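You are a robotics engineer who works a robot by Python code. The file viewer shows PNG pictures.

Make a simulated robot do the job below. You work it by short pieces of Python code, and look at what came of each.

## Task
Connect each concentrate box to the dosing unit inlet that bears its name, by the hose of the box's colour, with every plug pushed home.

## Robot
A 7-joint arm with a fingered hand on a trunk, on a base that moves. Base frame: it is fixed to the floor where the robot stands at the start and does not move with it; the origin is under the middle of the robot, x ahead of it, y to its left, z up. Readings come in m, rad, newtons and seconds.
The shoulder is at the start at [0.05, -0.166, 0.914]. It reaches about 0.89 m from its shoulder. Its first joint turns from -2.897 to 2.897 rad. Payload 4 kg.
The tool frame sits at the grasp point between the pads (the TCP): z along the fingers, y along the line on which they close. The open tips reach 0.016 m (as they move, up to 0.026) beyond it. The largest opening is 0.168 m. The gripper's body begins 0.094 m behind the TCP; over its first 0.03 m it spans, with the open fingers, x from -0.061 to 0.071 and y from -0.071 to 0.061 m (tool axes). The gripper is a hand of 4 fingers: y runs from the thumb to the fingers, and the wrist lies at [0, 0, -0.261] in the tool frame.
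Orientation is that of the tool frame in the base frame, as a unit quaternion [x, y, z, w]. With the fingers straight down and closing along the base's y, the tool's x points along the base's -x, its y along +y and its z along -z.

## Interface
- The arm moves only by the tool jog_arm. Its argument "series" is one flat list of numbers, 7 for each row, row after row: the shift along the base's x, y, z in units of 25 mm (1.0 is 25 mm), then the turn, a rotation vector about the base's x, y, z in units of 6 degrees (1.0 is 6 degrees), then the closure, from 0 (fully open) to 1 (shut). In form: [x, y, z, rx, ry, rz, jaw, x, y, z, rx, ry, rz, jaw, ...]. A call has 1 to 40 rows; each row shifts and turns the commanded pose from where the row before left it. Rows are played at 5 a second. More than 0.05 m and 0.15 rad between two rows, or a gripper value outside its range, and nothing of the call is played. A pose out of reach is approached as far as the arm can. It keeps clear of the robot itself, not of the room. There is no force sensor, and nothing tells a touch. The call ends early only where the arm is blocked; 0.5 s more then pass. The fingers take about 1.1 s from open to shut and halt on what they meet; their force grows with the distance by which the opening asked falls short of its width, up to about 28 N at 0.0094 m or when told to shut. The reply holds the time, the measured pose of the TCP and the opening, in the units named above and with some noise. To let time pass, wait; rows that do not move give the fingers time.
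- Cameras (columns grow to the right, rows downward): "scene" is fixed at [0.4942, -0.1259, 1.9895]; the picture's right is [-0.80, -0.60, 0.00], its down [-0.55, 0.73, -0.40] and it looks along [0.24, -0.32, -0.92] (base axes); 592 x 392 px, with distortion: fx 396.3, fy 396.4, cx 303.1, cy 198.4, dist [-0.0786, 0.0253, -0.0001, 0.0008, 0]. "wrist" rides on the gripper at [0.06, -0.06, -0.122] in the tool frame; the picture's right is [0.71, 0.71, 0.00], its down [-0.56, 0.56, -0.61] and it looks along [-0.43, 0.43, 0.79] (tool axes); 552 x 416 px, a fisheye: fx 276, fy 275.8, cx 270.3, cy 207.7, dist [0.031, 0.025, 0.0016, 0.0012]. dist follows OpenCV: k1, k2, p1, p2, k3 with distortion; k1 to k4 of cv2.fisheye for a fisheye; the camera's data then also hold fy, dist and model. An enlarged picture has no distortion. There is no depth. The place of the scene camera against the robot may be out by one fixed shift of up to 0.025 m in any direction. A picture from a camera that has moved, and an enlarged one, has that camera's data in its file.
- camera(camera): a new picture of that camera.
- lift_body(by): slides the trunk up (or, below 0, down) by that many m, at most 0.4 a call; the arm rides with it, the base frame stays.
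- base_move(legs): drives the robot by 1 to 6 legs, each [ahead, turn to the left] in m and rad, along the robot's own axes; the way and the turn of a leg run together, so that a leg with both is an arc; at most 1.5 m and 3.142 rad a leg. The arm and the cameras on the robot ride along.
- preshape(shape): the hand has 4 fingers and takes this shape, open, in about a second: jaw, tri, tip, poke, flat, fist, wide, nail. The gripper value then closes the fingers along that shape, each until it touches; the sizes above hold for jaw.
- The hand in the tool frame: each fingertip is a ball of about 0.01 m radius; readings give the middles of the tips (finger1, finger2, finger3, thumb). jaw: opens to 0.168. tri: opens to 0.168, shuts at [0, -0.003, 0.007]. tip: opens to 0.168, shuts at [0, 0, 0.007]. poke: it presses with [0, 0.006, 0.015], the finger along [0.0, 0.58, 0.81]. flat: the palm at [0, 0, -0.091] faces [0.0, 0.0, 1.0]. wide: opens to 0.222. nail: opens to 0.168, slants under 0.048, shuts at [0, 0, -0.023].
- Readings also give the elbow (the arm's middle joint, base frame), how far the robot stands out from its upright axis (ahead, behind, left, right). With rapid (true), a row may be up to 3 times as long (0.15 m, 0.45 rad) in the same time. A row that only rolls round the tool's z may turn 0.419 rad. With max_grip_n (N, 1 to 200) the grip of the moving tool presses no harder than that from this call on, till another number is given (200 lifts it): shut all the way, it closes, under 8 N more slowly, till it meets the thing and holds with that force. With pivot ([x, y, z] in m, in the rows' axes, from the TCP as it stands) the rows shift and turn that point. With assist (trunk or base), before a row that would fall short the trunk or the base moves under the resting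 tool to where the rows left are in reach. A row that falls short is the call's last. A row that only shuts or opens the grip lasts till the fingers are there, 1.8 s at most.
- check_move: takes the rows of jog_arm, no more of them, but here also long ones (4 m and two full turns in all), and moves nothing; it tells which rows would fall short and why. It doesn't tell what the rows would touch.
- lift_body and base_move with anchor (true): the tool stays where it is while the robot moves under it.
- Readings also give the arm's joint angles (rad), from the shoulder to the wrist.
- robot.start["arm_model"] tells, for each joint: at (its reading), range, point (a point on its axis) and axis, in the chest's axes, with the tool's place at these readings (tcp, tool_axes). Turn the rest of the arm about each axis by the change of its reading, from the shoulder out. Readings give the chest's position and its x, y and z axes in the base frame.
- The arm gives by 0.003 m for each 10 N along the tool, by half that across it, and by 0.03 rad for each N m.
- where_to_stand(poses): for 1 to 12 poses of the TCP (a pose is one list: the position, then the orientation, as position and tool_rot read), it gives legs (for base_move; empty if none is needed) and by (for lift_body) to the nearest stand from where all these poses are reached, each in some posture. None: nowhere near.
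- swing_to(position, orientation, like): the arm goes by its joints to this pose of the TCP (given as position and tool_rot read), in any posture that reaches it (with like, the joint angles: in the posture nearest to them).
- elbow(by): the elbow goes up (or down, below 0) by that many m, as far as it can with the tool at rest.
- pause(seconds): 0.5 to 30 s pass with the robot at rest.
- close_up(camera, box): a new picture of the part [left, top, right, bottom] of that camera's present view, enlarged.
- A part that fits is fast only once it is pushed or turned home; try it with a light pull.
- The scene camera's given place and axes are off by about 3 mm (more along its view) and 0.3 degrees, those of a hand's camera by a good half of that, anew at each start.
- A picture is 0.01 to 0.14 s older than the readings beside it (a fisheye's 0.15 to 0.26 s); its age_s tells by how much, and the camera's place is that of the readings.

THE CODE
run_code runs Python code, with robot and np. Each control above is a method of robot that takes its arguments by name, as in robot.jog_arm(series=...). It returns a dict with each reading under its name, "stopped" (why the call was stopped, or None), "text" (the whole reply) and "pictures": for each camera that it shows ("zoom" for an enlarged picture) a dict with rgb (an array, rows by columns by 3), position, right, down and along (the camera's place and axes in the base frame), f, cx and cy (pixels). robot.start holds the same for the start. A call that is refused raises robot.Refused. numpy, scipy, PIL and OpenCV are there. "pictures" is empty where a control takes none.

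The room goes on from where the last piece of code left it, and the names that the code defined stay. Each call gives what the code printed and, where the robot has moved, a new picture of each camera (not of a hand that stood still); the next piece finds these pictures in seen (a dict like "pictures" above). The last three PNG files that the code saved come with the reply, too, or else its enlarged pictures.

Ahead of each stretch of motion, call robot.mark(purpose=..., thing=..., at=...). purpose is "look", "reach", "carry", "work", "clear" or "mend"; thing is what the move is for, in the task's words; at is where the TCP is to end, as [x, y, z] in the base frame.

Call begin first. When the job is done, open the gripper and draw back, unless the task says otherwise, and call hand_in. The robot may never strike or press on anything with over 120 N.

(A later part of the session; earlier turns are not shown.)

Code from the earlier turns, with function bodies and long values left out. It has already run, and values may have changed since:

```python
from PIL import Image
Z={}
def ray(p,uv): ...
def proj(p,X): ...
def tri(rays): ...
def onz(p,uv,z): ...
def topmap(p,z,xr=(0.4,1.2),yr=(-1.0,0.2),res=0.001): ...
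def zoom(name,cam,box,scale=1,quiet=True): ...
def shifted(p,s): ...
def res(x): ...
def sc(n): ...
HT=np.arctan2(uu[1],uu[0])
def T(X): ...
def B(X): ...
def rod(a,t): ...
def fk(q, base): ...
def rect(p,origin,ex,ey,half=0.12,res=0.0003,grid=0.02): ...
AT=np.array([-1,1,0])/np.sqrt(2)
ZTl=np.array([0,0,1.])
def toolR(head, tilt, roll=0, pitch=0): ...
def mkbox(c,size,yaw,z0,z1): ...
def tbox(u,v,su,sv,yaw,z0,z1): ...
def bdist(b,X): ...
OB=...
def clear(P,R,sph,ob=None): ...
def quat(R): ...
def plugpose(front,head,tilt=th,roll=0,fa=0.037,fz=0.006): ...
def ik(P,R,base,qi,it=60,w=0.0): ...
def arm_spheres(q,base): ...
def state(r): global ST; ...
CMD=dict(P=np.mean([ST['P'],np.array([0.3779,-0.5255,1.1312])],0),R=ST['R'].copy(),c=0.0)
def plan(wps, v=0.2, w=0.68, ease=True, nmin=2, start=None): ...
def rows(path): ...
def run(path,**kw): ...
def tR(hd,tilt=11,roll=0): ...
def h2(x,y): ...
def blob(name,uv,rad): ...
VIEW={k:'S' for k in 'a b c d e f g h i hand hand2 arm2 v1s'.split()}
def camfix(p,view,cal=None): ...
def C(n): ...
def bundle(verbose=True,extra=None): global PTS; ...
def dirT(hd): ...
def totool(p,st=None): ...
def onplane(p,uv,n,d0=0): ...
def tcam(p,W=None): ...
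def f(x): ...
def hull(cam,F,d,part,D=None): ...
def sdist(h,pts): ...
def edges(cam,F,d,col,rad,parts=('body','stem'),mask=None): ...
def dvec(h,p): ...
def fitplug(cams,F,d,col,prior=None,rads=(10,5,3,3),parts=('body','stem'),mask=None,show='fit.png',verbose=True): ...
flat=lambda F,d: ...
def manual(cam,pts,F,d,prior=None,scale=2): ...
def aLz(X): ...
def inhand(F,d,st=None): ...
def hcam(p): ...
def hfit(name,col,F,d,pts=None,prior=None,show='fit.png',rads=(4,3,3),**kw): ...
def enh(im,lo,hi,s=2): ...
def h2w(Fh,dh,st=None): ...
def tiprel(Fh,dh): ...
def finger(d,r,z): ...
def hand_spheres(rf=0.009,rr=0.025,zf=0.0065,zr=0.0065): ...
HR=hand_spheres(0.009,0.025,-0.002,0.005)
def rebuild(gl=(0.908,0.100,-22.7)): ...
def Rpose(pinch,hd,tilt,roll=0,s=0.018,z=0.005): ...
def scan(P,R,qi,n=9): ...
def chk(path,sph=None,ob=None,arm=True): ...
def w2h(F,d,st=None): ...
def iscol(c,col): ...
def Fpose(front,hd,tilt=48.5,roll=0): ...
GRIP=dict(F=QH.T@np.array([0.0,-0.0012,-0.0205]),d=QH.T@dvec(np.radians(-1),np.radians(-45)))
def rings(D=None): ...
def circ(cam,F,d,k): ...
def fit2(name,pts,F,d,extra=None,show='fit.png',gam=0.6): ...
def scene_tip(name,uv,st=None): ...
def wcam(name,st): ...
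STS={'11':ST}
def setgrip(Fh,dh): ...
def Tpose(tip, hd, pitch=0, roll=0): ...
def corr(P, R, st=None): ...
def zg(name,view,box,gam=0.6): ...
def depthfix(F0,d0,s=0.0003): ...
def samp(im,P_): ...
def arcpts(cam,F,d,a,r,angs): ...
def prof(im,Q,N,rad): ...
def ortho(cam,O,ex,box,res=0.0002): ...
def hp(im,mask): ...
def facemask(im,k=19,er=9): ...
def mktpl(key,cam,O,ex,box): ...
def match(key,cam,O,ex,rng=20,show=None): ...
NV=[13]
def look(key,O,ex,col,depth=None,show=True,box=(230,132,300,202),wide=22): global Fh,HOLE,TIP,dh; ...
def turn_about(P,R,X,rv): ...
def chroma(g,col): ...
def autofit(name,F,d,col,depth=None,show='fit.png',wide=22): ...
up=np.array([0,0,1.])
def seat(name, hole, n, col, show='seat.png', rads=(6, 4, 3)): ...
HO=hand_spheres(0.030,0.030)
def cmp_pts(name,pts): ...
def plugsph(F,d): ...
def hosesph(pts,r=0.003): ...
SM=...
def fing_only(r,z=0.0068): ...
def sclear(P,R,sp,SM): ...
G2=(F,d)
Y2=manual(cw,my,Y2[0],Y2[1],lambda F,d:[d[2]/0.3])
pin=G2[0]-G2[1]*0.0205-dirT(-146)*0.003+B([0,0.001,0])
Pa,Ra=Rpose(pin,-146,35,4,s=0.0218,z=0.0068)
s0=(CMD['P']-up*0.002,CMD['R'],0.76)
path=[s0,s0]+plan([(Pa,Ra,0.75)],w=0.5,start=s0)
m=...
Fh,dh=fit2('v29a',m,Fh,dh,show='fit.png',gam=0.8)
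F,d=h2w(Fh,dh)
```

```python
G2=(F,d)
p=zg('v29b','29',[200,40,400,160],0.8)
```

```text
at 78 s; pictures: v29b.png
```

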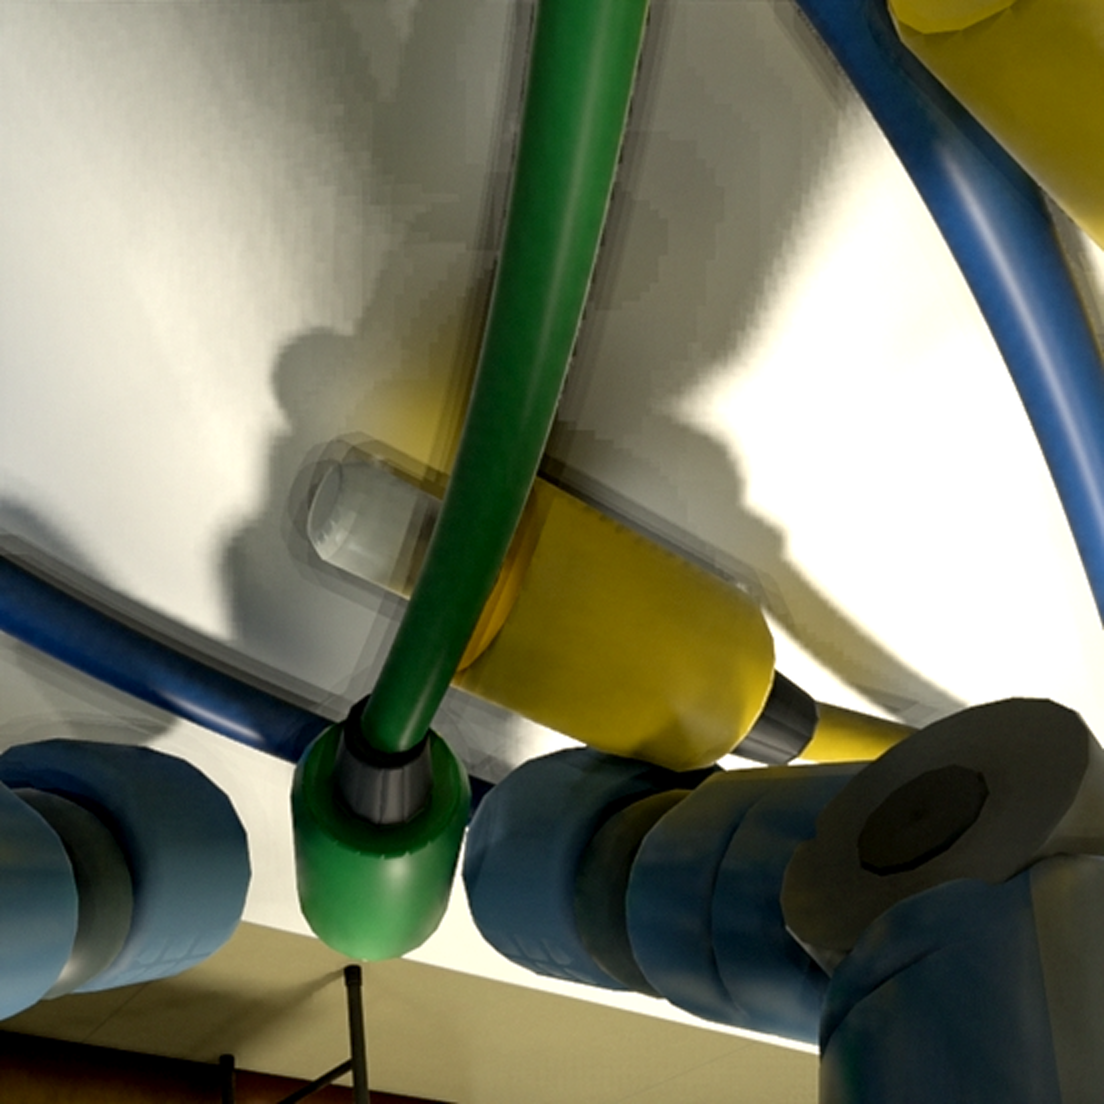

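```python
cw=wcam('v29b',ST)
my=dict(body=[(540,475),(640,527),(735,582),(762,612),(775,655),(455,686),(540,726),(620,755),(690,770),(725,760)],stem=[(340,463),(310,510),(322,558),(400,597),(440,497)],boot=[(812,700),(790,765),(777,670)])
Y2=manual(cw,my,Y2[0],Y2[1],lambda F,d:[d[2]/0.3])
bl=[onz(cw,h2(*q),0.805) for q in[(0,595),(150,672),(300,735),(480,800)]];bl.append(bl[-1]+B([0,-0.04,0]));print(T(np.array(bl)))
SM.update(y2=plugsph(*Y2),y2h=hosesph([Y2[0]-Y2[1]*0.037,onz(cw,h2(900,750),0.812)]),blue=hosesph(bl))
print('now',sclear(ST['P'],ST['R'],fing_only(0.030),SM))
for back in(0.018,0.021):
 pin=G2[0]-G2[1]*back;print(T(pin))
 for hd_ in(-148,-158):
  for tl in(30,35):
    for ro in(4,12):
        P,R=Rpose(pin,hd_,tl,ro,s=0.0185,z=0.0068)
        print(hd_,tl,ro,'shut',list(sclear(P,R,fing_only(0.0262),SM).values()),clear(P,R,HO)['glass'])
```

```text
manual [ 0.7094 -0.0655  0.8114] 93.1 -6.6 [-0.5  1.2  0.4 -0.7  0.2 -1.1 -0.  -3.  -0.5  2.  -0.9  1.5  0.   1.   0.1 -1.7  0.7 -0.5 -0.4]
[[ 0.6805 -0.0345  0.805 ]
 [ 0.6771 -0.0507  0.805 ]
 [ 0.6751 -0.0692  0.805 ]
 [ 0.6742 -0.0949  0.805 ]
 [ 0.6742 -0.1349  0.805 ]]
now {'y2': 0.2, 'y2h': 8.2, 'y1': 27.9, 'blue': 6.6, 'blue2': 28.5, 'table': 7.2}
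[ 0.6798 -0.0753  0.8169]
-148 30 4 shut [-2.8, 6.9, 26.1, -0.3, 26.4, 5.1] 0.074
-148 30 12 shut [-0.4, 9.4, 30.9, -2.5, 30.7, 2.6] 0.0546
-148 35 4 shut [-4.3, 6.1, 22.0, -0.3, 23.4, 5.1] 0.0546
-148 35 12 shut [-1.2, 8.8, 26.8, -2.5, 28.3, 2.6] 0.0358
-158 30 4 shut [-1.0, 5.4, 29.4, -1.4, 26.5, 5.1] 0.0842
-158 30 12 shut [1.8, 9.2, 32.9, -3.8, 31.1, 2.6] 0.0605
-158 35 4 shut [-2.6, 4.1, 25.3, -1.4, 23.4, 5.1] 0.0674
-158 35 12 shut [0.3, 7.9, 28.8, -3.8, 28.1, 2.6] 0.0445
[ 0.6823 -0.0737  0.8172]
-148 30 4 shut [-4.6, 6.6, 24.8, -0.9, 25.4, 5.4] 0.0719
-148 30 12 shut [-2.0, 9.1, 29.4, -3.4, 29.7, 2.9] 0.0524
-148 35 4 shut [-5.3, 6.2, 20.8, -0.9, 22.6, 5.4] 0.0525
-148 35 12 shut [-2.8, 8.6, 25.7, -3.4, 27.4, 2.9] 0.0337
-158 30 4 shut [-2.1, 5.5, 27.7, -1.4, 25.8, 5.4] 0.0821
-158 30 12 shut [-0.0, 8.9, 31.4, -4.0, 30.0, 2.9] 0.0584
-158 35 4 shut [-3.6, 4.4, 23.7, -1.4, 22.7, 5.4] 0.0652
-158 35 12 shut [-0.8, 8.2, 27.4, -4.0, 27.4, 2.9] 0.0424
at 78 s; pictures: none, as the robot has not moved
```

```python
pin=G2[0]-G2[1]*0.0215-up*0.0003-(ST['P']-CMD['P'])*[1,1,0]*0.5
Pb,Rb=Rpose(pin,-154,34,8,s=0.0185,z=0.0068)
path=plan([(Pb+up*0.0015,Rb,0.765)],v=0.03,w=0.25)+[(Pb,Rb,0.80)]+[(Pb,Rb,0.875)]*3
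robot.mark(purpose='reach',thing='green hose, free plug',at=Pb.tolist())
r=run(path,max_grip_n=17);c=0.875
```

```text
t 80.7 stopped None | TCP(table) [ 0.6713 -0.0757  0.8326] err mm [ 0.366   0.9836 -0.2261] rot err deg [ 0.03  0.15 -0.17]
 gap 0.0275 tips [[0.0217, 0.0001, 0.0061], [0.0003, 0.0124, 0.0021], [-0.0113, -0.0004, 0.0019], [0.0003, -0.0221, 0.0063]] q [ 1.559 -1.948  0.831  1.637  0.466  1.23   1.937] base [0.3278, -0.0514, -0.318, 1.0914]
at 81 s; pictures: scene, wrist
```

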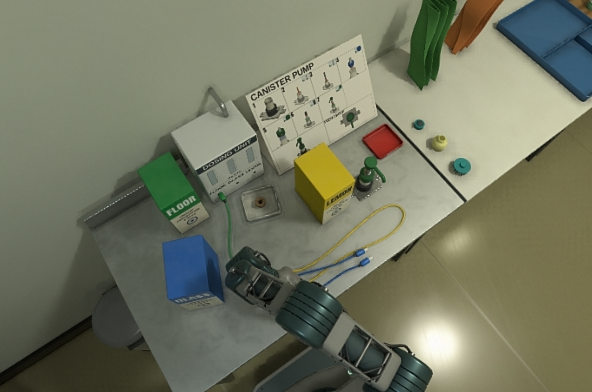

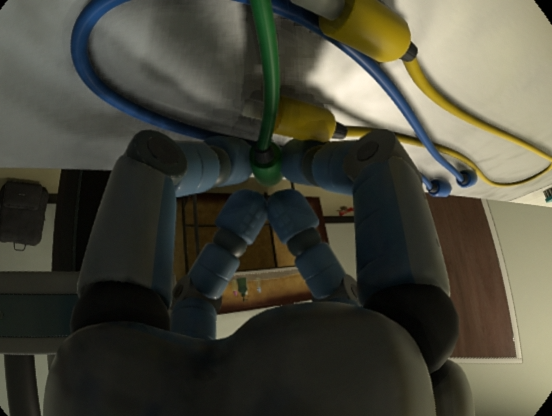

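```python
p=zg('v30c','30',[225,122,305,202],0.6);STS['30']=ST
```

```text
at 81 s; pictures: v30c.png
```

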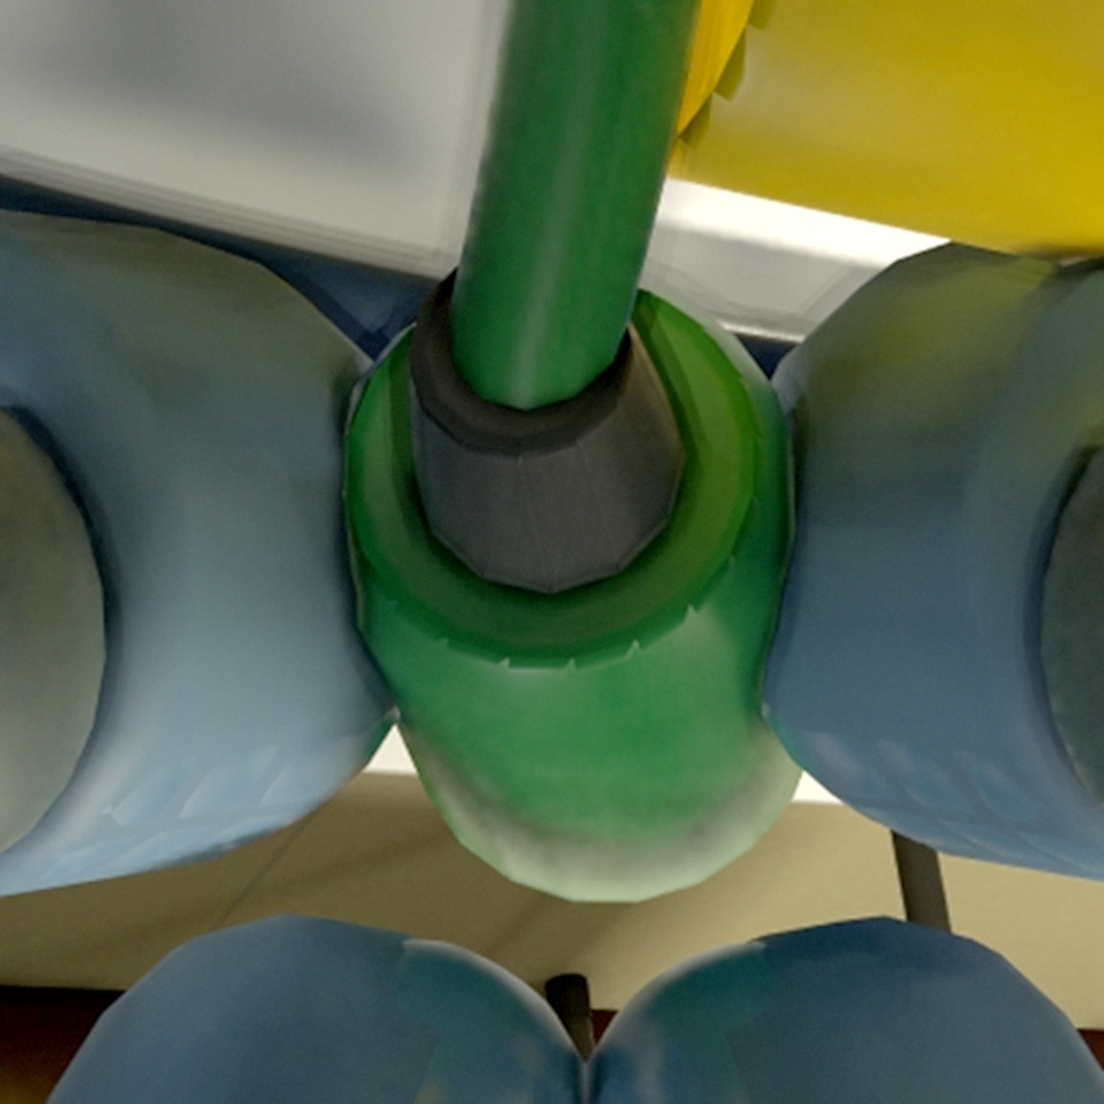

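```python
m=dict(body=[(395,720),(450,830),(510,882),(570,901),(640,902),(700,882),(755,842),(800,778),(640,289),(700,312),(760,365),(412,324),(375,362)],
       bbase=[(415,470),(432,535),(485,578),(550,593),(620,573),(670,518),(684,455)],bend=[(411,350),(425,410),(470,450),(520,457),(575,443),(620,400),(633,345),(425,305)])
Fh,dh=fit2('v30c',m,np.array([0,0,-0.02]),dvec(0.1,-0.7),show='fit.png');tiprel(Fh,dh);setgrip(Fh,dh)
print(T(onz(C('s26b'),blob('s26b',h2(642,500),18),0.8435)),T(onz(C('s26b'),h2(430,758),0.799)),T(onz(C('s26b'),h2(980,418),0.799)))
```

```text
front [ -1.8   1.5 -18.4] tip [  8.7   2.6 -27.5] yaw 6.0 pitch -40.5 res [-0.5 -0.4  0.3 -0.1  0.1 -0.3 -0.6 -0.2 -1.9 -0.2  1.   0.2 -0.5  0.5  1.1  0.1  0.6  0.9  0.5  0.5  0.1 -0.1 -0.  -1.  -0.6  0.   0.3  0.6]
along -17.1 perp [-0.5 15.3  1.2]
along -2.1 perp [12.   7.6 14.9]
along -4.3 perp [12.8 -9.4 13.7]
along -19.8 perp [  1.  -15.4  -0.7]
[1.0597 0.0699 0.8435] [1.0613 0.1203 0.799 ] [1.0618 0.0189 0.799 ]
at 81 s; pictures: fit.png
```

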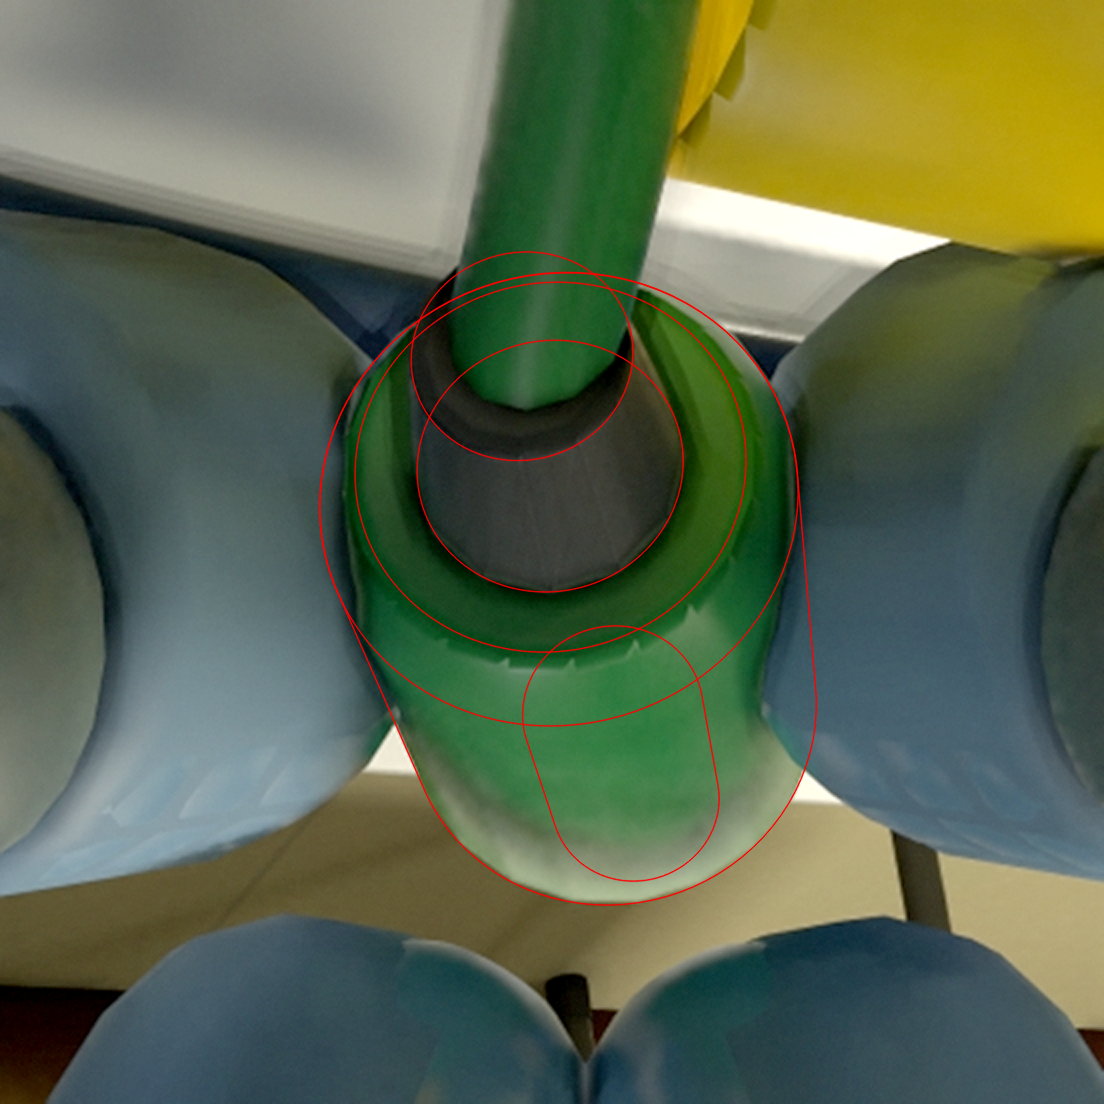

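```python
pinC=CMD['P']+CMD['R']@(-AT*0.0185+ZTl*0.0068)
Pb,Rb=Rpose(pinC-dirT(-150)*0.0045+up*0.0003,-153,36,9,s=0.0185,z=0.0068)
path=[(CMD['P'],CMD['R'],0.775),(CMD['P']*0.4+Pb*0.6+up*0.001,Rb,0.775),(Pb+up*0.0005,Rb,0.775),(Pb,Rb,0.80)]+[(Pb,Rb,0.875)]*3
robot.mark(purpose='mend',thing='green hose, free plug',at=Pb.tolist())
r=run(path,max_grip_n=17)
```

```text
t 83.7 stopped None | TCP(table) [ 0.675  -0.0746  0.8329] err mm [-0.1989 -0.5073 -0.5728] rot err deg [-0.01 -0.02 -0.09]
 gap 0.0314 tips [[0.0195, 0.0, 0.0033], [0.0001, 0.0095, 0.0002], [-0.0099, 0.0001, -0.0005], [-0.0006, -0.0225, 0.0047]] q [ 1.494 -1.916  0.852  1.625  0.52   1.253  1.913] base [0.3278, -0.0514, -0.318, 1.0914]
at 84 s; pictures: scene, wrist
```

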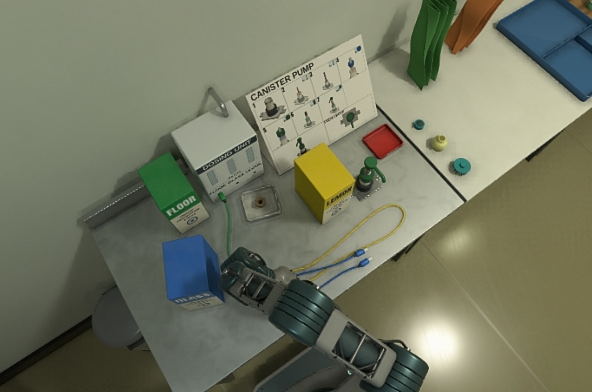

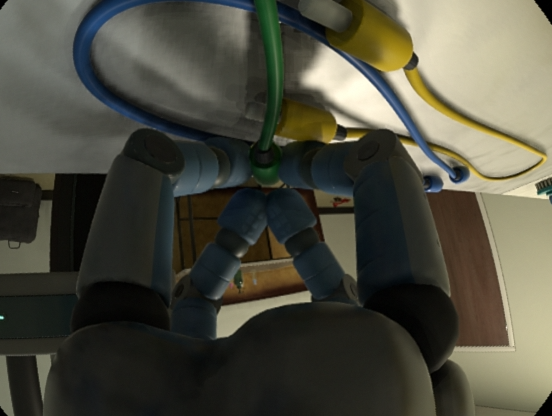

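```python
p=zg('v31c','31',[225,122,305,202],0.6);STS['31']=ST
```

```text
at 84 s; pictures: v31c.png
```

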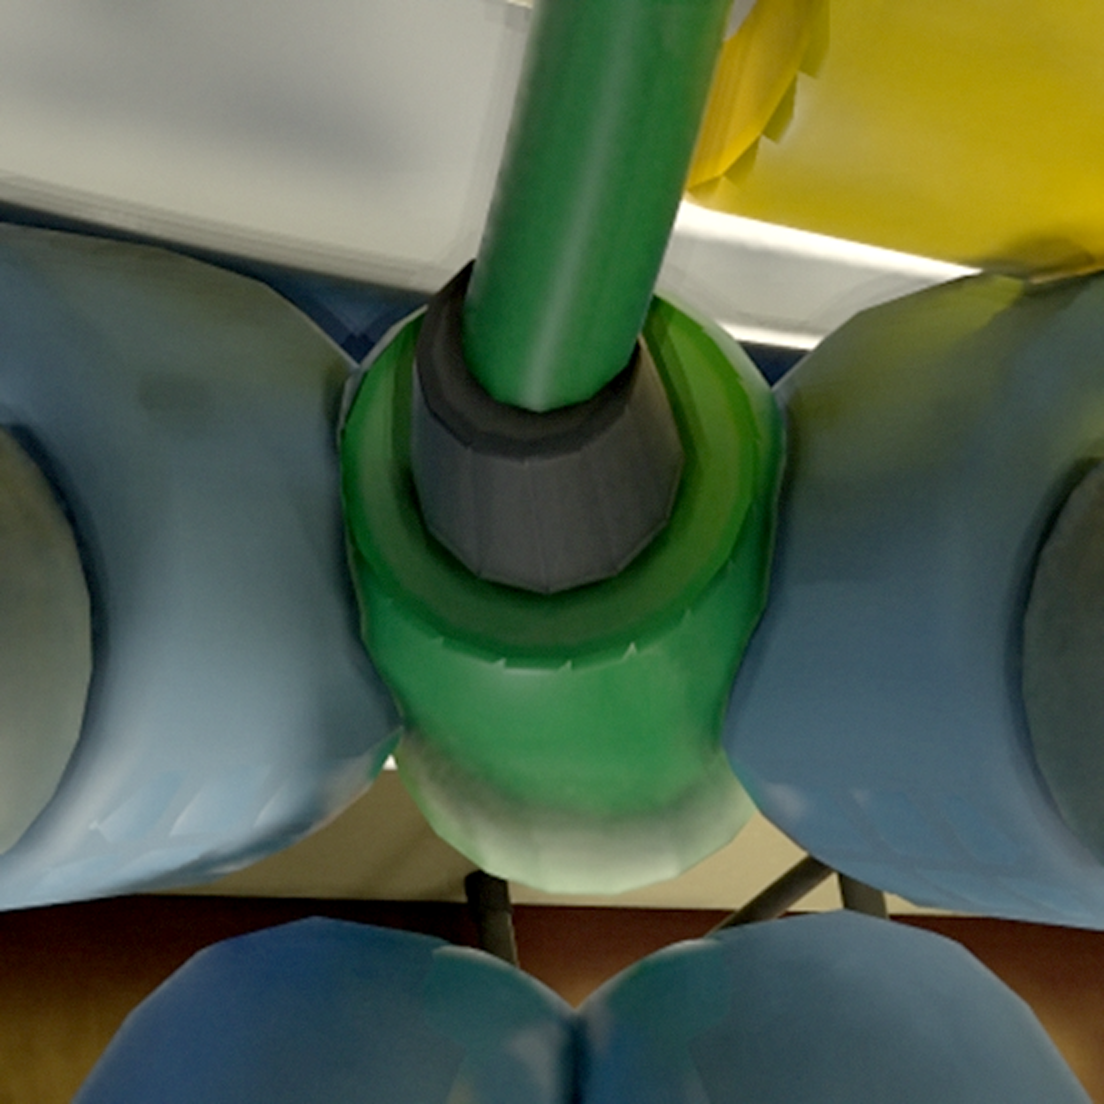

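```python
import inspect
NV[0]=40
pts=dict(body=[(398,765),(440,835),(480,870),(545,890),(615,891),(690,868),(750,822),(652,293),(715,325),(770,385),(425,305),(375,345)],
 bbase=[(412,470),(428,535),(480,578),(548,593),(618,575),(668,518),(683,455)],bend=[(415,360),(430,415),(475,450),(530,460),(590,442),(630,400),(640,350)])
F31,d31=fit2('v31c',pts,GRIP['Fh'],GRIP['dh'])
tiprel(F31,d31)
```

```text
front [ -2.5   0.6 -18.1] tip [  7.9   1.3 -27.4] yaw 3.8 pitch -41.6 res [-0.5 -0.   1.  -0.6 -1.1 -0.5  0.3 -2.4 -0.5  1.  -0.   0.2  0.3  1.6  0.5  0.4  1.1  0.2  0.7  0.1  0.3 -1.  -1.4 -0.7  0.3  0.3]
along -17.6 perp [ 1.9 14.1  3.1]
along -4.7 perp [12.7  6.4 14.8]
along -5.6 perp [13.8 -7.2 14.9]
along -19.4 perp [  1.5 -16.    0.5]
at 84 s; pictures: fit.png
```

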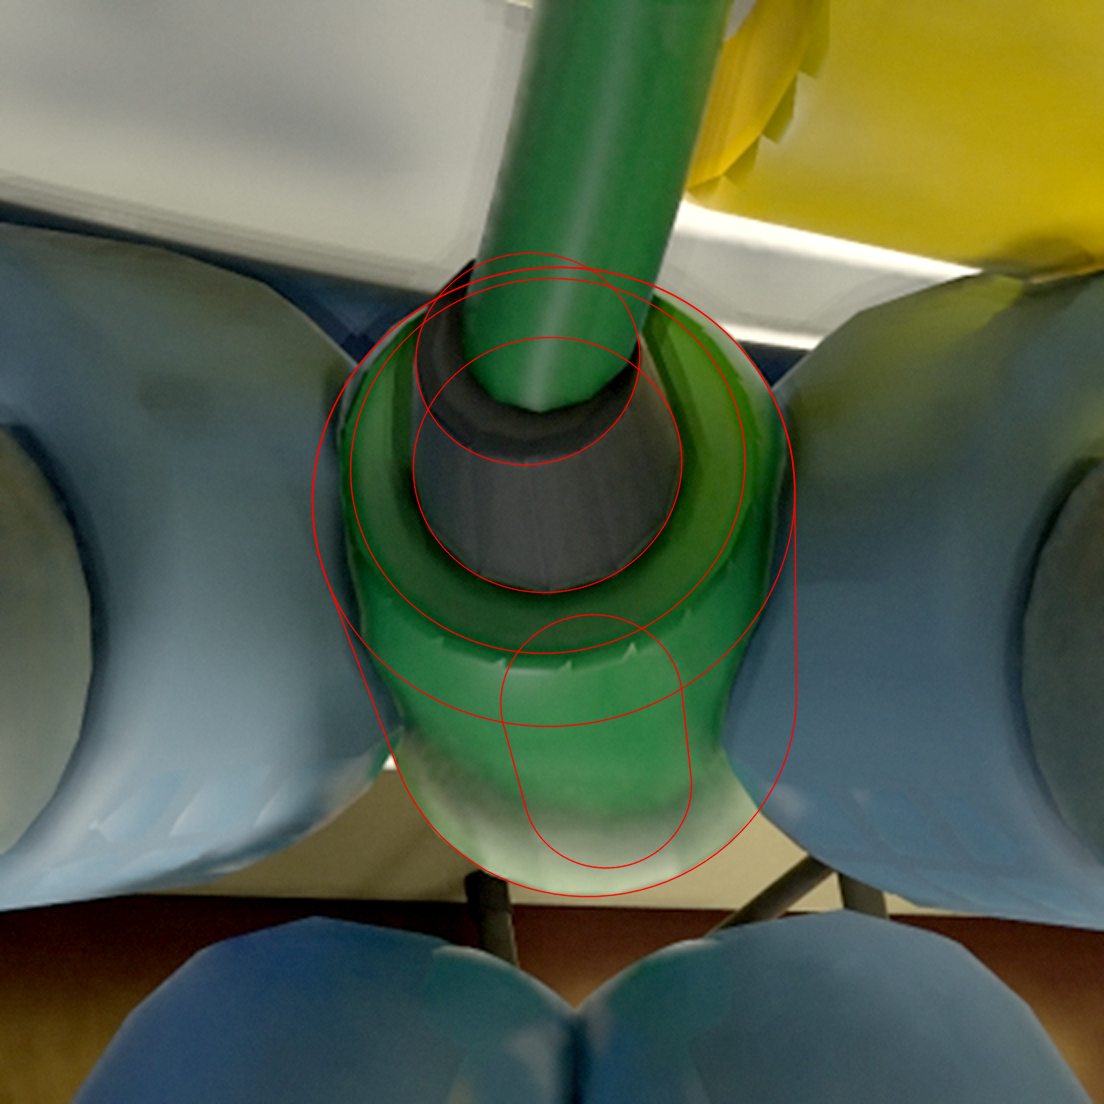

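```python
Fh,dh=F31,d31;setgrip(Fh,dh)
p=zoom('s40','scene',[150,60,450,290],1.6);VIEW['s40']='S'
print(p['rgb'].shape)
for n in ['v1b','s26b']:
    print(n,Z[n]['rgb'].shape,VIEW[n]);Image.fromarray(Z[n]['rgb']).save('re_'+n+'.png')
```

```text
(393, 592, 3)
v1b (552, 552, 3) 1
s26b (393, 592, 3) S
at 84 s; pictures: s40.png, re_v1b.png, re_s26b.png
```

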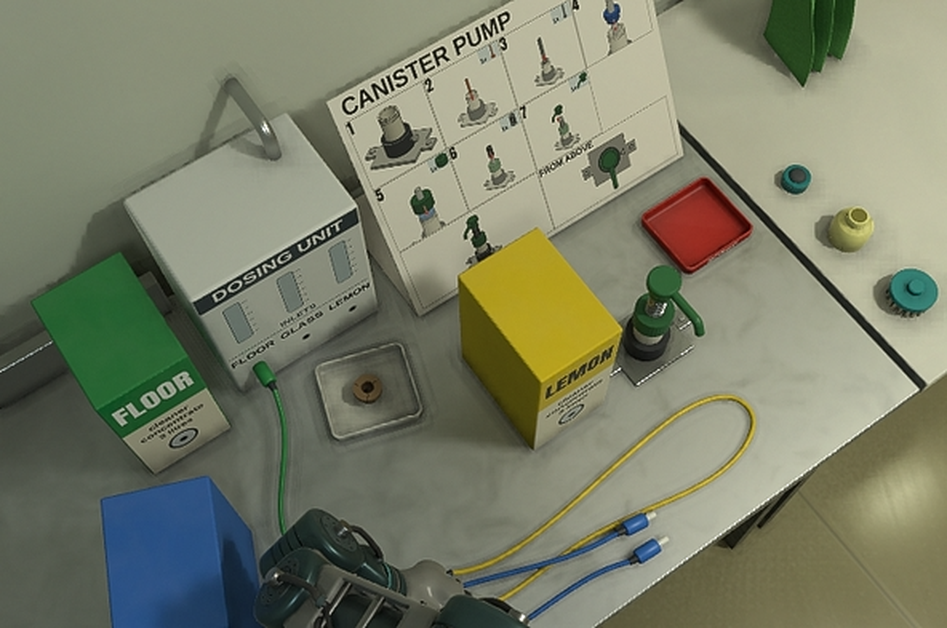

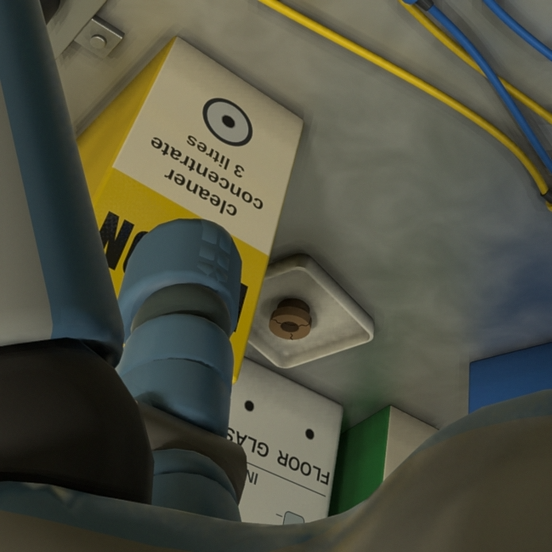

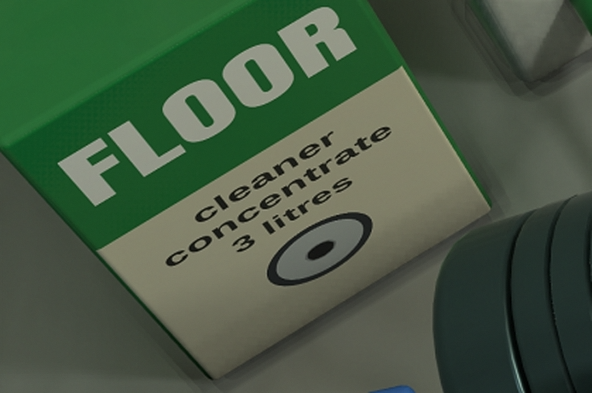

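```python
OB['g1']=tbox(1.072,-0.046,0.038,0.018,0,0.837,0.855)
SF=B([1.060,0.070,0.846])
for depth,tilts in((-0.003,(36,40,44)),(0.014,(48,52,56,60,64))):
  for tilt in tilts:
    for roll in (50,55,60,65,70):
        pinch=SF+dirT(1.0)*(depth-0.014-0.0185)
        P,R=Rpose(pinch,1.0,tilt,roll,s=0.015,z=0.004)
        cl=clear(P,R,HR);q,e=ik(P,R,ST['base'],[1.15,-0.95,1.2,1.56,-1.0,-0.42,-0.53])
        ca=clear(np.zeros(3),np.eye(3),arm_spheres(q,ST['base']))
        print(depth,tilt,roll,{k:round(v*1e3) for k,v in cl.items() if v<0.03},{k:round(v*1e3) for k,v in ca.items() if v<0.04},q.round(2),round(e,4))
```

```text
-0.003 36 50 {'floor': 8, 'glass': 20, 'table': 17, 'g1': 28} {} [ 1.07 -0.91  1.03  1.55 -0.8  -0.13 -0.47] 0.0
-0.003 36 55 {'floor': 8, 'glass': 23, 'table': 13, 'g1': 24} {'lemon': 36} [ 1.07 -0.88  1.11  1.5  -0.89 -0.13 -0.46] 0.0
-0.003 36 60 {'floor': 8, 'glass': 25, 'table': 10, 'g1': 22} {'lemon': 21} [ 1.08 -0.85  1.18  1.43 -0.98 -0.14 -0.44] 0.0002
-0.003 36 65 {'floor': 8, 'glass': 28, 'tray': 25, 'table': 7, 'g1': 22} {'lemon': 9} [ 1.07 -0.82  1.26  1.36 -1.07 -0.15 -0.42] 0.0002
-0.003 36 70 {'floor': 8, 'glass': 30, 'tray': 15, 'table': 4, 'g1': 22} {'lemon': -1} [ 1.06 -0.78  1.34  1.29 -1.15 -0.16 -0.4 ] 0.0
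-0.003 40 50 {'floor': 12, 'glass': 15, 'table': 15, 'g1': 30} {} [ 1.09 -0.96  1.02  1.62 -0.77 -0.25 -0.49] 0.0002
-0.003 40 55 {'floor': 12, 'glass': 18, 'table': 12, 'g1': 28} {} [ 1.1  -0.93  1.09  1.57 -0.87 -0.25 -0.48] 0.0001
-0.003 40 60 {'floor': 12, 'glass': 20, 'table': 9, 'g1': 26} {'lemon': 30} [ 1.1  -0.9   1.16  1.51 -0.95 -0.26 -0.47] 0.0
-0.003 40 65 {'floor': 12, 'glass': 23, 'tray': 26, 'table': 6, 'g1': 26} {'lemon': 18} [ 1.1  -0.87  1.24  1.44 -1.04 -0.26 -0.46] 0.0
-0.003 40 70 {'floor': 12, 'glass': 26, 'tray': 17, 'table': 3, 'g1': 26} {'lemon': 8} [ 1.09 -0.83  1.32  1.37 -1.12 -0.27 -0.44] 0.0001
-0.003 44 50 {'floor': 13, 'glass': 10, 'table': 13} {} [ 1.11 -1.    1.01  1.68 -0.75 -0.37 -0.51] 0.0001
-0.003 44 55 {'floor': 13, 'glass': 13, 'table': 10} {} [ 1.12 -0.97  1.08  1.63 -0.84 -0.37 -0.51] 0.0
-0.003 44 60 {'floor': 13, 'glass': 16, 'table': 7, 'g1': 30} {'lemon': 40} [ 1.12 -0.95  1.15  1.57 -0.93 -0.37 -0.5 ] 0.0
-0.003 44 65 {'floor': 13, 'glass': 18, 'tray': 29, 'table': 4, 'g1': 29} {'lemon': 28} [ 1.12 -0.92  1.22  1.51 -1.02 -0.38 -0.49] 0.0
-0.003 44 70 {'floor': 13, 'glass': 21, 'tray': 20, 'table': 2, 'g1': 30} {'lemon': 19} [ 1.12 -0.89  1.3   1.45 -1.1  -0.38 -0.48] 0.0
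0.014 48 50 {'floor': -2, 'glass': 14, 'table': 11, 'g1': 26} {} [ 1.08 -1.    1.03  1.68 -0.71 -0.46 -0.49] 0.0001
0.014 48 55 {'floor': -2, 'glass': 18, 'table': 8, 'g1': 24} {} [ 1.09 -0.97  1.09  1.63 -0.81 -0.46 -0.49] 0.0
0.014 48 60 {'floor': -2, 'glass': 19, 'table': 6, 'g1': 22} {} [ 1.1  -0.95  1.16  1.57 -0.9  -0.47 -0.48] 0.0
0.014 48 65 {'floor': -2, 'glass': 20, 'tray': 28, 'table': 3, 'g1': 22} {} [ 1.1  -0.92  1.23  1.51 -0.98 -0.47 -0.47] 0.0
0.014 48 70 {'floor': -2, 'glass': 21, 'tray': 20, 'table': 1, 'g1': 22} {'lemon': 31} [ 1.1  -0.89  1.3   1.45 -1.06 -0.47 -0.46] 0.0
0.014 52 50 {'floor': -1, 'glass': 8, 'table': 9, 'g1': 29} {} [ 1.08 -1.03  1.03  1.73 -0.69 -0.58 -0.49] 0.0
0.014 52 55 {'floor': -1, 'glass': 11, 'table': 6, 'g1': 26} {} [ 1.1  -1.01  1.09  1.68 -0.78 -0.59 -0.5 ] 0.0001
0.014 52 60 {'floor': -1, 'glass': 12, 'table': 4, 'g1': 26} {} [ 1.11 -0.99  1.16  1.63 -0.87 -0.59 -0.5 ] 0.0
0.014 52 65 {'floor': -1, 'glass': 13, 'table': 2, 'g1': 25} {} [ 1.11 -0.96  1.22  1.57 -0.96 -0.59 -0.49] 0.0
0.014 52 70 {'floor': -1, 'glass': 14, 'tray': 23, 'table': 0, 'g1': 26} {} [ 1.11 -0.94  1.29  1.51 -1.04 -0.59 -0.48] 0.0
0.014 56 50 {'floor': 1, 'glass': 3, 'table': 7} {} [ 1.08 -1.05  1.04  1.78 -0.66 -0.71 -0.49] 0.0
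0.014 56 55 {'floor': 1, 'glass': 4, 'table': 4, 'g1': 29} {} [ 1.09 -1.04  1.1   1.73 -0.76 -0.71 -0.5 ] 0.0
0.014 56 60 {'floor': 1, 'glass': 4, 'table': 2, 'g1': 29} {} [ 1.11 -1.02  1.16  1.68 -0.85 -0.71 -0.51] 0.0002
0.014 56 65 {'floor': 1, 'glass': 5, 'table': 0, 'g1': 29} {} [ 1.12 -1.    1.22  1.62 -0.94 -0.71 -0.5 ] 0.0001
0.014 56 70 {'floor': 1, 'glass': 5, 'tray': 27, 'table': -1, 'g1': 29} {'table': 36} [ 1.12 -0.98  1.29  1.57 -1.03 -0.71 -0.5 ] 0.0001
0.014 60 50 {'floor': 2, 'glass': -4, 'table': 4} {} [ 1.06 -1.06  1.05  1.82 -0.63 -0.84 -0.48] 0.0001
0.014 60 55 {'floor': 2, 'glass': -3, 'table': 2} {} [ 1.08 -1.05  1.1   1.77 -0.73 -0.84 -0.5 ] 0.0
0.014 60 60 {'floor': 2, 'glass': -3, 'table': 1} {} [ 1.1  -1.04  1.16  1.72 -0.83 -0.83 -0.51] 0.0
0.014 60 65 {'floor': 2, 'glass': -3, 'table': -1} {} [ 1.11 -1.03  1.22  1.67 -0.92 -0.83 -0.51] 0.0
0.014 60 70 {'floor': 2, 'glass': -3, 'table': -2} {'table': 31} [ 1.12 -1.01  1.29  1.61 -1.01 -0.83 -0.51] 0.0
0.014 64 50 {'floor': 4, 'glass': -11, 'table': 2} {} [ 1.02 -1.06  1.06  1.87 -0.59 -0.97 -0.47] 0.0
0.014 64 55 {'floor': 4, 'glass': -11, 'table': 1} {} [ 1.05 -1.06  1.11  1.82 -0.7  -0.96 -0.49] 0.0
0.014 64 60 {'floor': 4, 'glass': -11, 'table': -1} {} [ 1.08 -1.06  1.17  1.76 -0.81 -0.96 -0.5 ] 0.0001
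0.014 64 65 {'floor': 4, 'glass': -12, 'table': -2} {'table': 37} [ 1.1  -1.05  1.23  1.71 -0.9  -0.95 -0.51] 0.0001
0.014 64 70 {'floor': 4, 'glass': -12, 'table': -3} {'table': 26} [ 1.11 -1.04  1.29  1.66 -0.99 -0.95 -0.51] 0.0
at 84 s; pictures: none, as the robot has not moved
```

```python
c=0.875
P0,R0=CMD['P'],CMD['R']
w1=(P0+B([0.004,0,0.035]),R0,c)
w2=(*Fpose(B([0.745,-0.115,0.885]),-115,32,0),c)
w3=(*Fpose(B([0.85,-0.125,0.895]),-60,30,10),c)
w4=(*Fpose(B([0.94,-0.03,0.885]),-15,36,40),c)
w5=(*Tpose(SF+dirT(1)*(-0.040)+[0,0,0.003],1,0,55),c)
path=plan([w1,w2,w3,w4,w5],v=0.16,w=0.62)
chk(path,HR)
for p_,r_,_ in path[::2]:
    F_,d_=p_+r_@GRIP['F'],r_@GRIP['d']
    print(T(F_).round(3),round(np.degrees(np.arctan2(d_[1],d_[0])-HT)),round(np.degrees(np.arcsin(d_[2]))),{k:round(v*1e3) for k,v in clear(p_,r_,HR).items() if v<0.04}, round(np.linalg.norm(F_-d_*0.037-B([1.053,-0.046,0.846])),3))
```

```text
28 rows; hand {'floor': 0.0495, 'glass': -0.0104, 'table': 0.0165} arm {'glass': 0.036} [ 1.39 -1.29  1.05  1.58 -0.78 -0.3  -0.38]
every row is in reach

[ 0.67  -0.081  0.829] -149 -5 {'table': 16} 0.352
[ 0.688 -0.088  0.869] -143 -6 {} 0.337
[ 0.714 -0.102  0.879] -130 -7 {} 0.318
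[ 0.738 -0.113  0.884] -117 -9 {} 0.304
[ 0.759 -0.118  0.887] -103 -11 {} 0.292
[ 0.784 -0.122  0.89 ] -89 -12 {} 0.277
[ 0.812 -0.125  0.893] -75 -12 {} 0.26
[ 0.84  -0.126  0.895] -61 -11 {} 0.243
[ 0.865 -0.12   0.895] -47 -10 {} 0.226
[ 0.886 -0.102  0.894] -34 -8 {} 0.207
[ 0.908 -0.074  0.891] -21 -6 {} 0.186
[ 0.936 -0.035  0.886] -10 -3 {} 0.16
[0.972 0.015 0.871] -3 -1 {'glass': 23} 0.136
[1.    0.06  0.853] 0 0 {'glass': -10, 'table': 22} 0.139
at 84 s; pictures: scene, wrist
```

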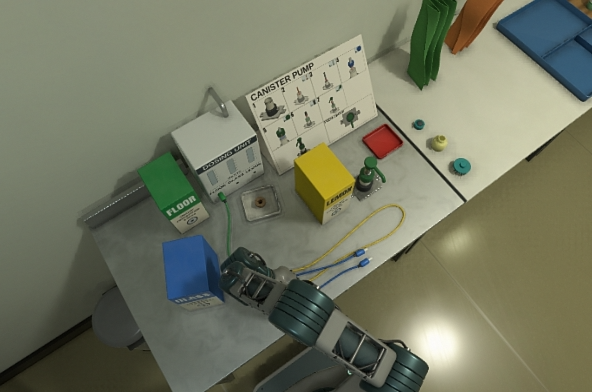

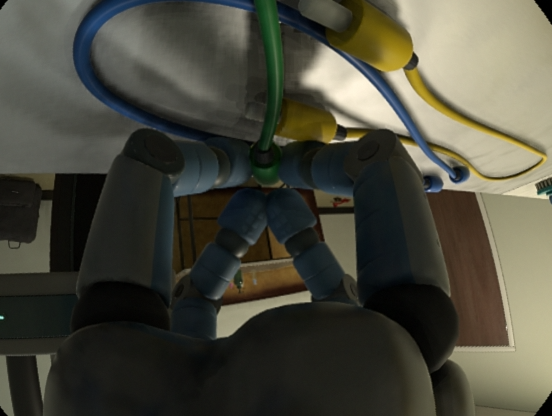

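```python
for back in (0.03,0.02,0.012,0.006):
    print(back,[ (rt,{k:round(v*1e3) for k,v in clear(*Tpose(SF+B([-back,-rt,0.002]),1,0,55),HR).items() if v<0.02}) for rt in (0,0.01,0.02,0.04)])
w4=(*Fpose(B([0.95,-0.055,0.89]),-14,36,38),c)
w4b=(*Tpose(SF+B([-0.030,-0.045,0.016]),-1,0,53),c)
w5=(*Tpose(SF+B([-0.016,-0.006,0.003]),1,0,55),c)
path=plan([w1,w2,w3,w4,w4b,w5],v=0.16,w=0.62)
chk(path,HR)
for p_,r_,_ in path[14:]:
    F_,d_=p_+r_@GRIP['F'],r_@GRIP['d']
    print(T(F_).round(3),round(np.degrees(np.arctan2(d_[1],d_[0])-HT)),round(np.degrees(np.arcsin(d_[2]))),{k:round(v*1e3) for k,v in clear(p_,r_,HR).items() if v<0.04}, round(np.linalg.norm(F_-d_*0.037-B([1.053,-0.046,0.846])),3))
```

```text
0.03 [(0, {'glass': -4, 'table': 16}), (0.01, {'glass': 2, 'table': 16}), (0.02, {'glass': 8, 'table': 16}), (0.04, {'table': 16})]
0.02 [(0, {'glass': 3, 'table': 16}), (0.01, {'glass': 9, 'table': 16}), (0.02, {'glass': 16, 'table': 16}), (0.04, {'table': 16})]
0.012 [(0, {'glass': 10, 'table': 16}), (0.01, {'glass': 16, 'table': 16}), (0.02, {'table': 16}), (0.04, {'table': 16, 'g1': 18})]
0.006 [(0, {'floor': 16, 'glass': 14, 'table': 16}), (0.01, {'floor': 16, 'table': 16}), (0.02, {'floor': 16, 'table': 16, 'g1': 16}), (0.04, {'floor': 17, 'table': 16, 'g1': 12})]
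29 rows; hand {'floor': 0.0257, 'glass': 0.0103, 'tray': 0.0464, 'table': 0.0165, 'g1': 0.0306} arm {'glass': 0.036, 'lemon': 0.04} [ 1.33 -1.21  1.09  1.5  -0.78 -0.25 -0.35]
every row is in reach

[ 0.839 -0.126  0.895] -61 -11 {} 0.243
[ 0.853 -0.125  0.895] -54 -11 {} 0.234
[ 0.865 -0.122  0.895] -47 -10 {} 0.225
[ 0.877 -0.116  0.895] -40 -9 {} 0.216
[ 0.889 -0.109  0.894] -33 -9 {} 0.206
[ 0.901 -0.099  0.894] -27 -7 {} 0.195
[ 0.914 -0.088  0.893] -20 -6 {} 0.183
[ 0.928 -0.075  0.892] -15 -5 {} 0.169
[ 0.944 -0.06   0.89 ] -10 -3 {} 0.153
[ 0.965 -0.041  0.887] -6 -2 {} 0.132
[ 0.986 -0.018  0.879] -4 -1 {} 0.113
[1.004 0.006 0.869] -2 0 {'glass': 33} 0.103
[1.019 0.032 0.86 ] -1 0 {'floor': 38, 'glass': 20, 'table': 29, 'g1': 37} 0.107
[1.027 0.054 0.852] 0 0 {'floor': 29, 'glass': 14, 'table': 21, 'g1': 31} 0.118
[1.03  0.064 0.849] 1 0 {'floor': 26, 'glass': 10, 'table': 17, 'g1': 33} 0.125
at 84 s; pictures: scene, wrist
```

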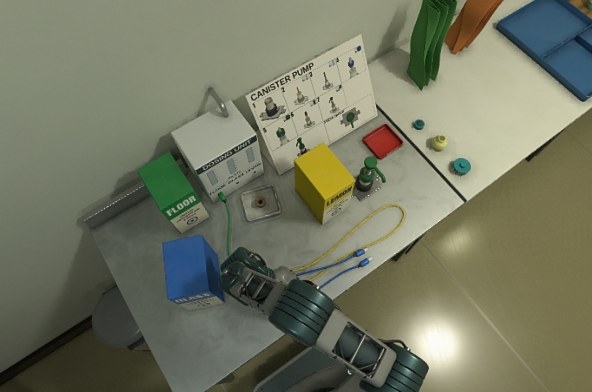

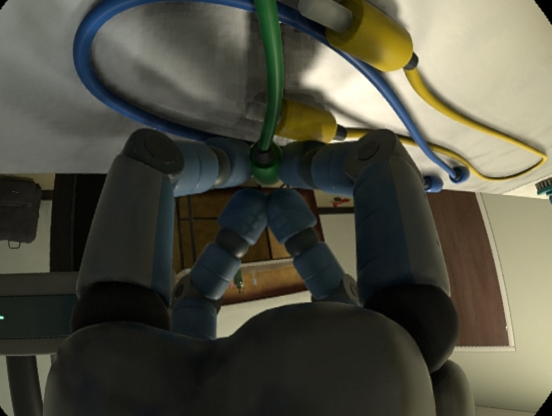

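```python
robot.mark(purpose='carry',thing='green hose plug to the FLOOR box',at=[float(x) for x in path[-1][0]])
r=run(path[:14],max_grip_n=22)
p=zg('v41c','41',[225,122,305,202]);STS['41']=ST
zoom('s41','scene',[150,100,400,290],1.6);VIEW['s41']='S'
```

```text
t 87.0 stopped None | TCP(table) [ 0.8211 -0.1203  0.911 ] err mm [ 0.0815 -0.373   0.0357] rot err deg [-0.05  0.13  0.11]
 gap 0.0314 tips [[0.0195, 0.0, 0.0033], [-0.0002, 0.0087, -0.0004], [-0.0087, 0.0003, -0.001], [-0.0004, -0.021, 0.0041]] q [ 1.278 -1.709  0.4    2.028  0.635  0.583  0.529] base [0.3278, -0.0514, -0.318, 1.0914]
at 89 s; pictures: scene, wrist, v41c.png, s41.png
```

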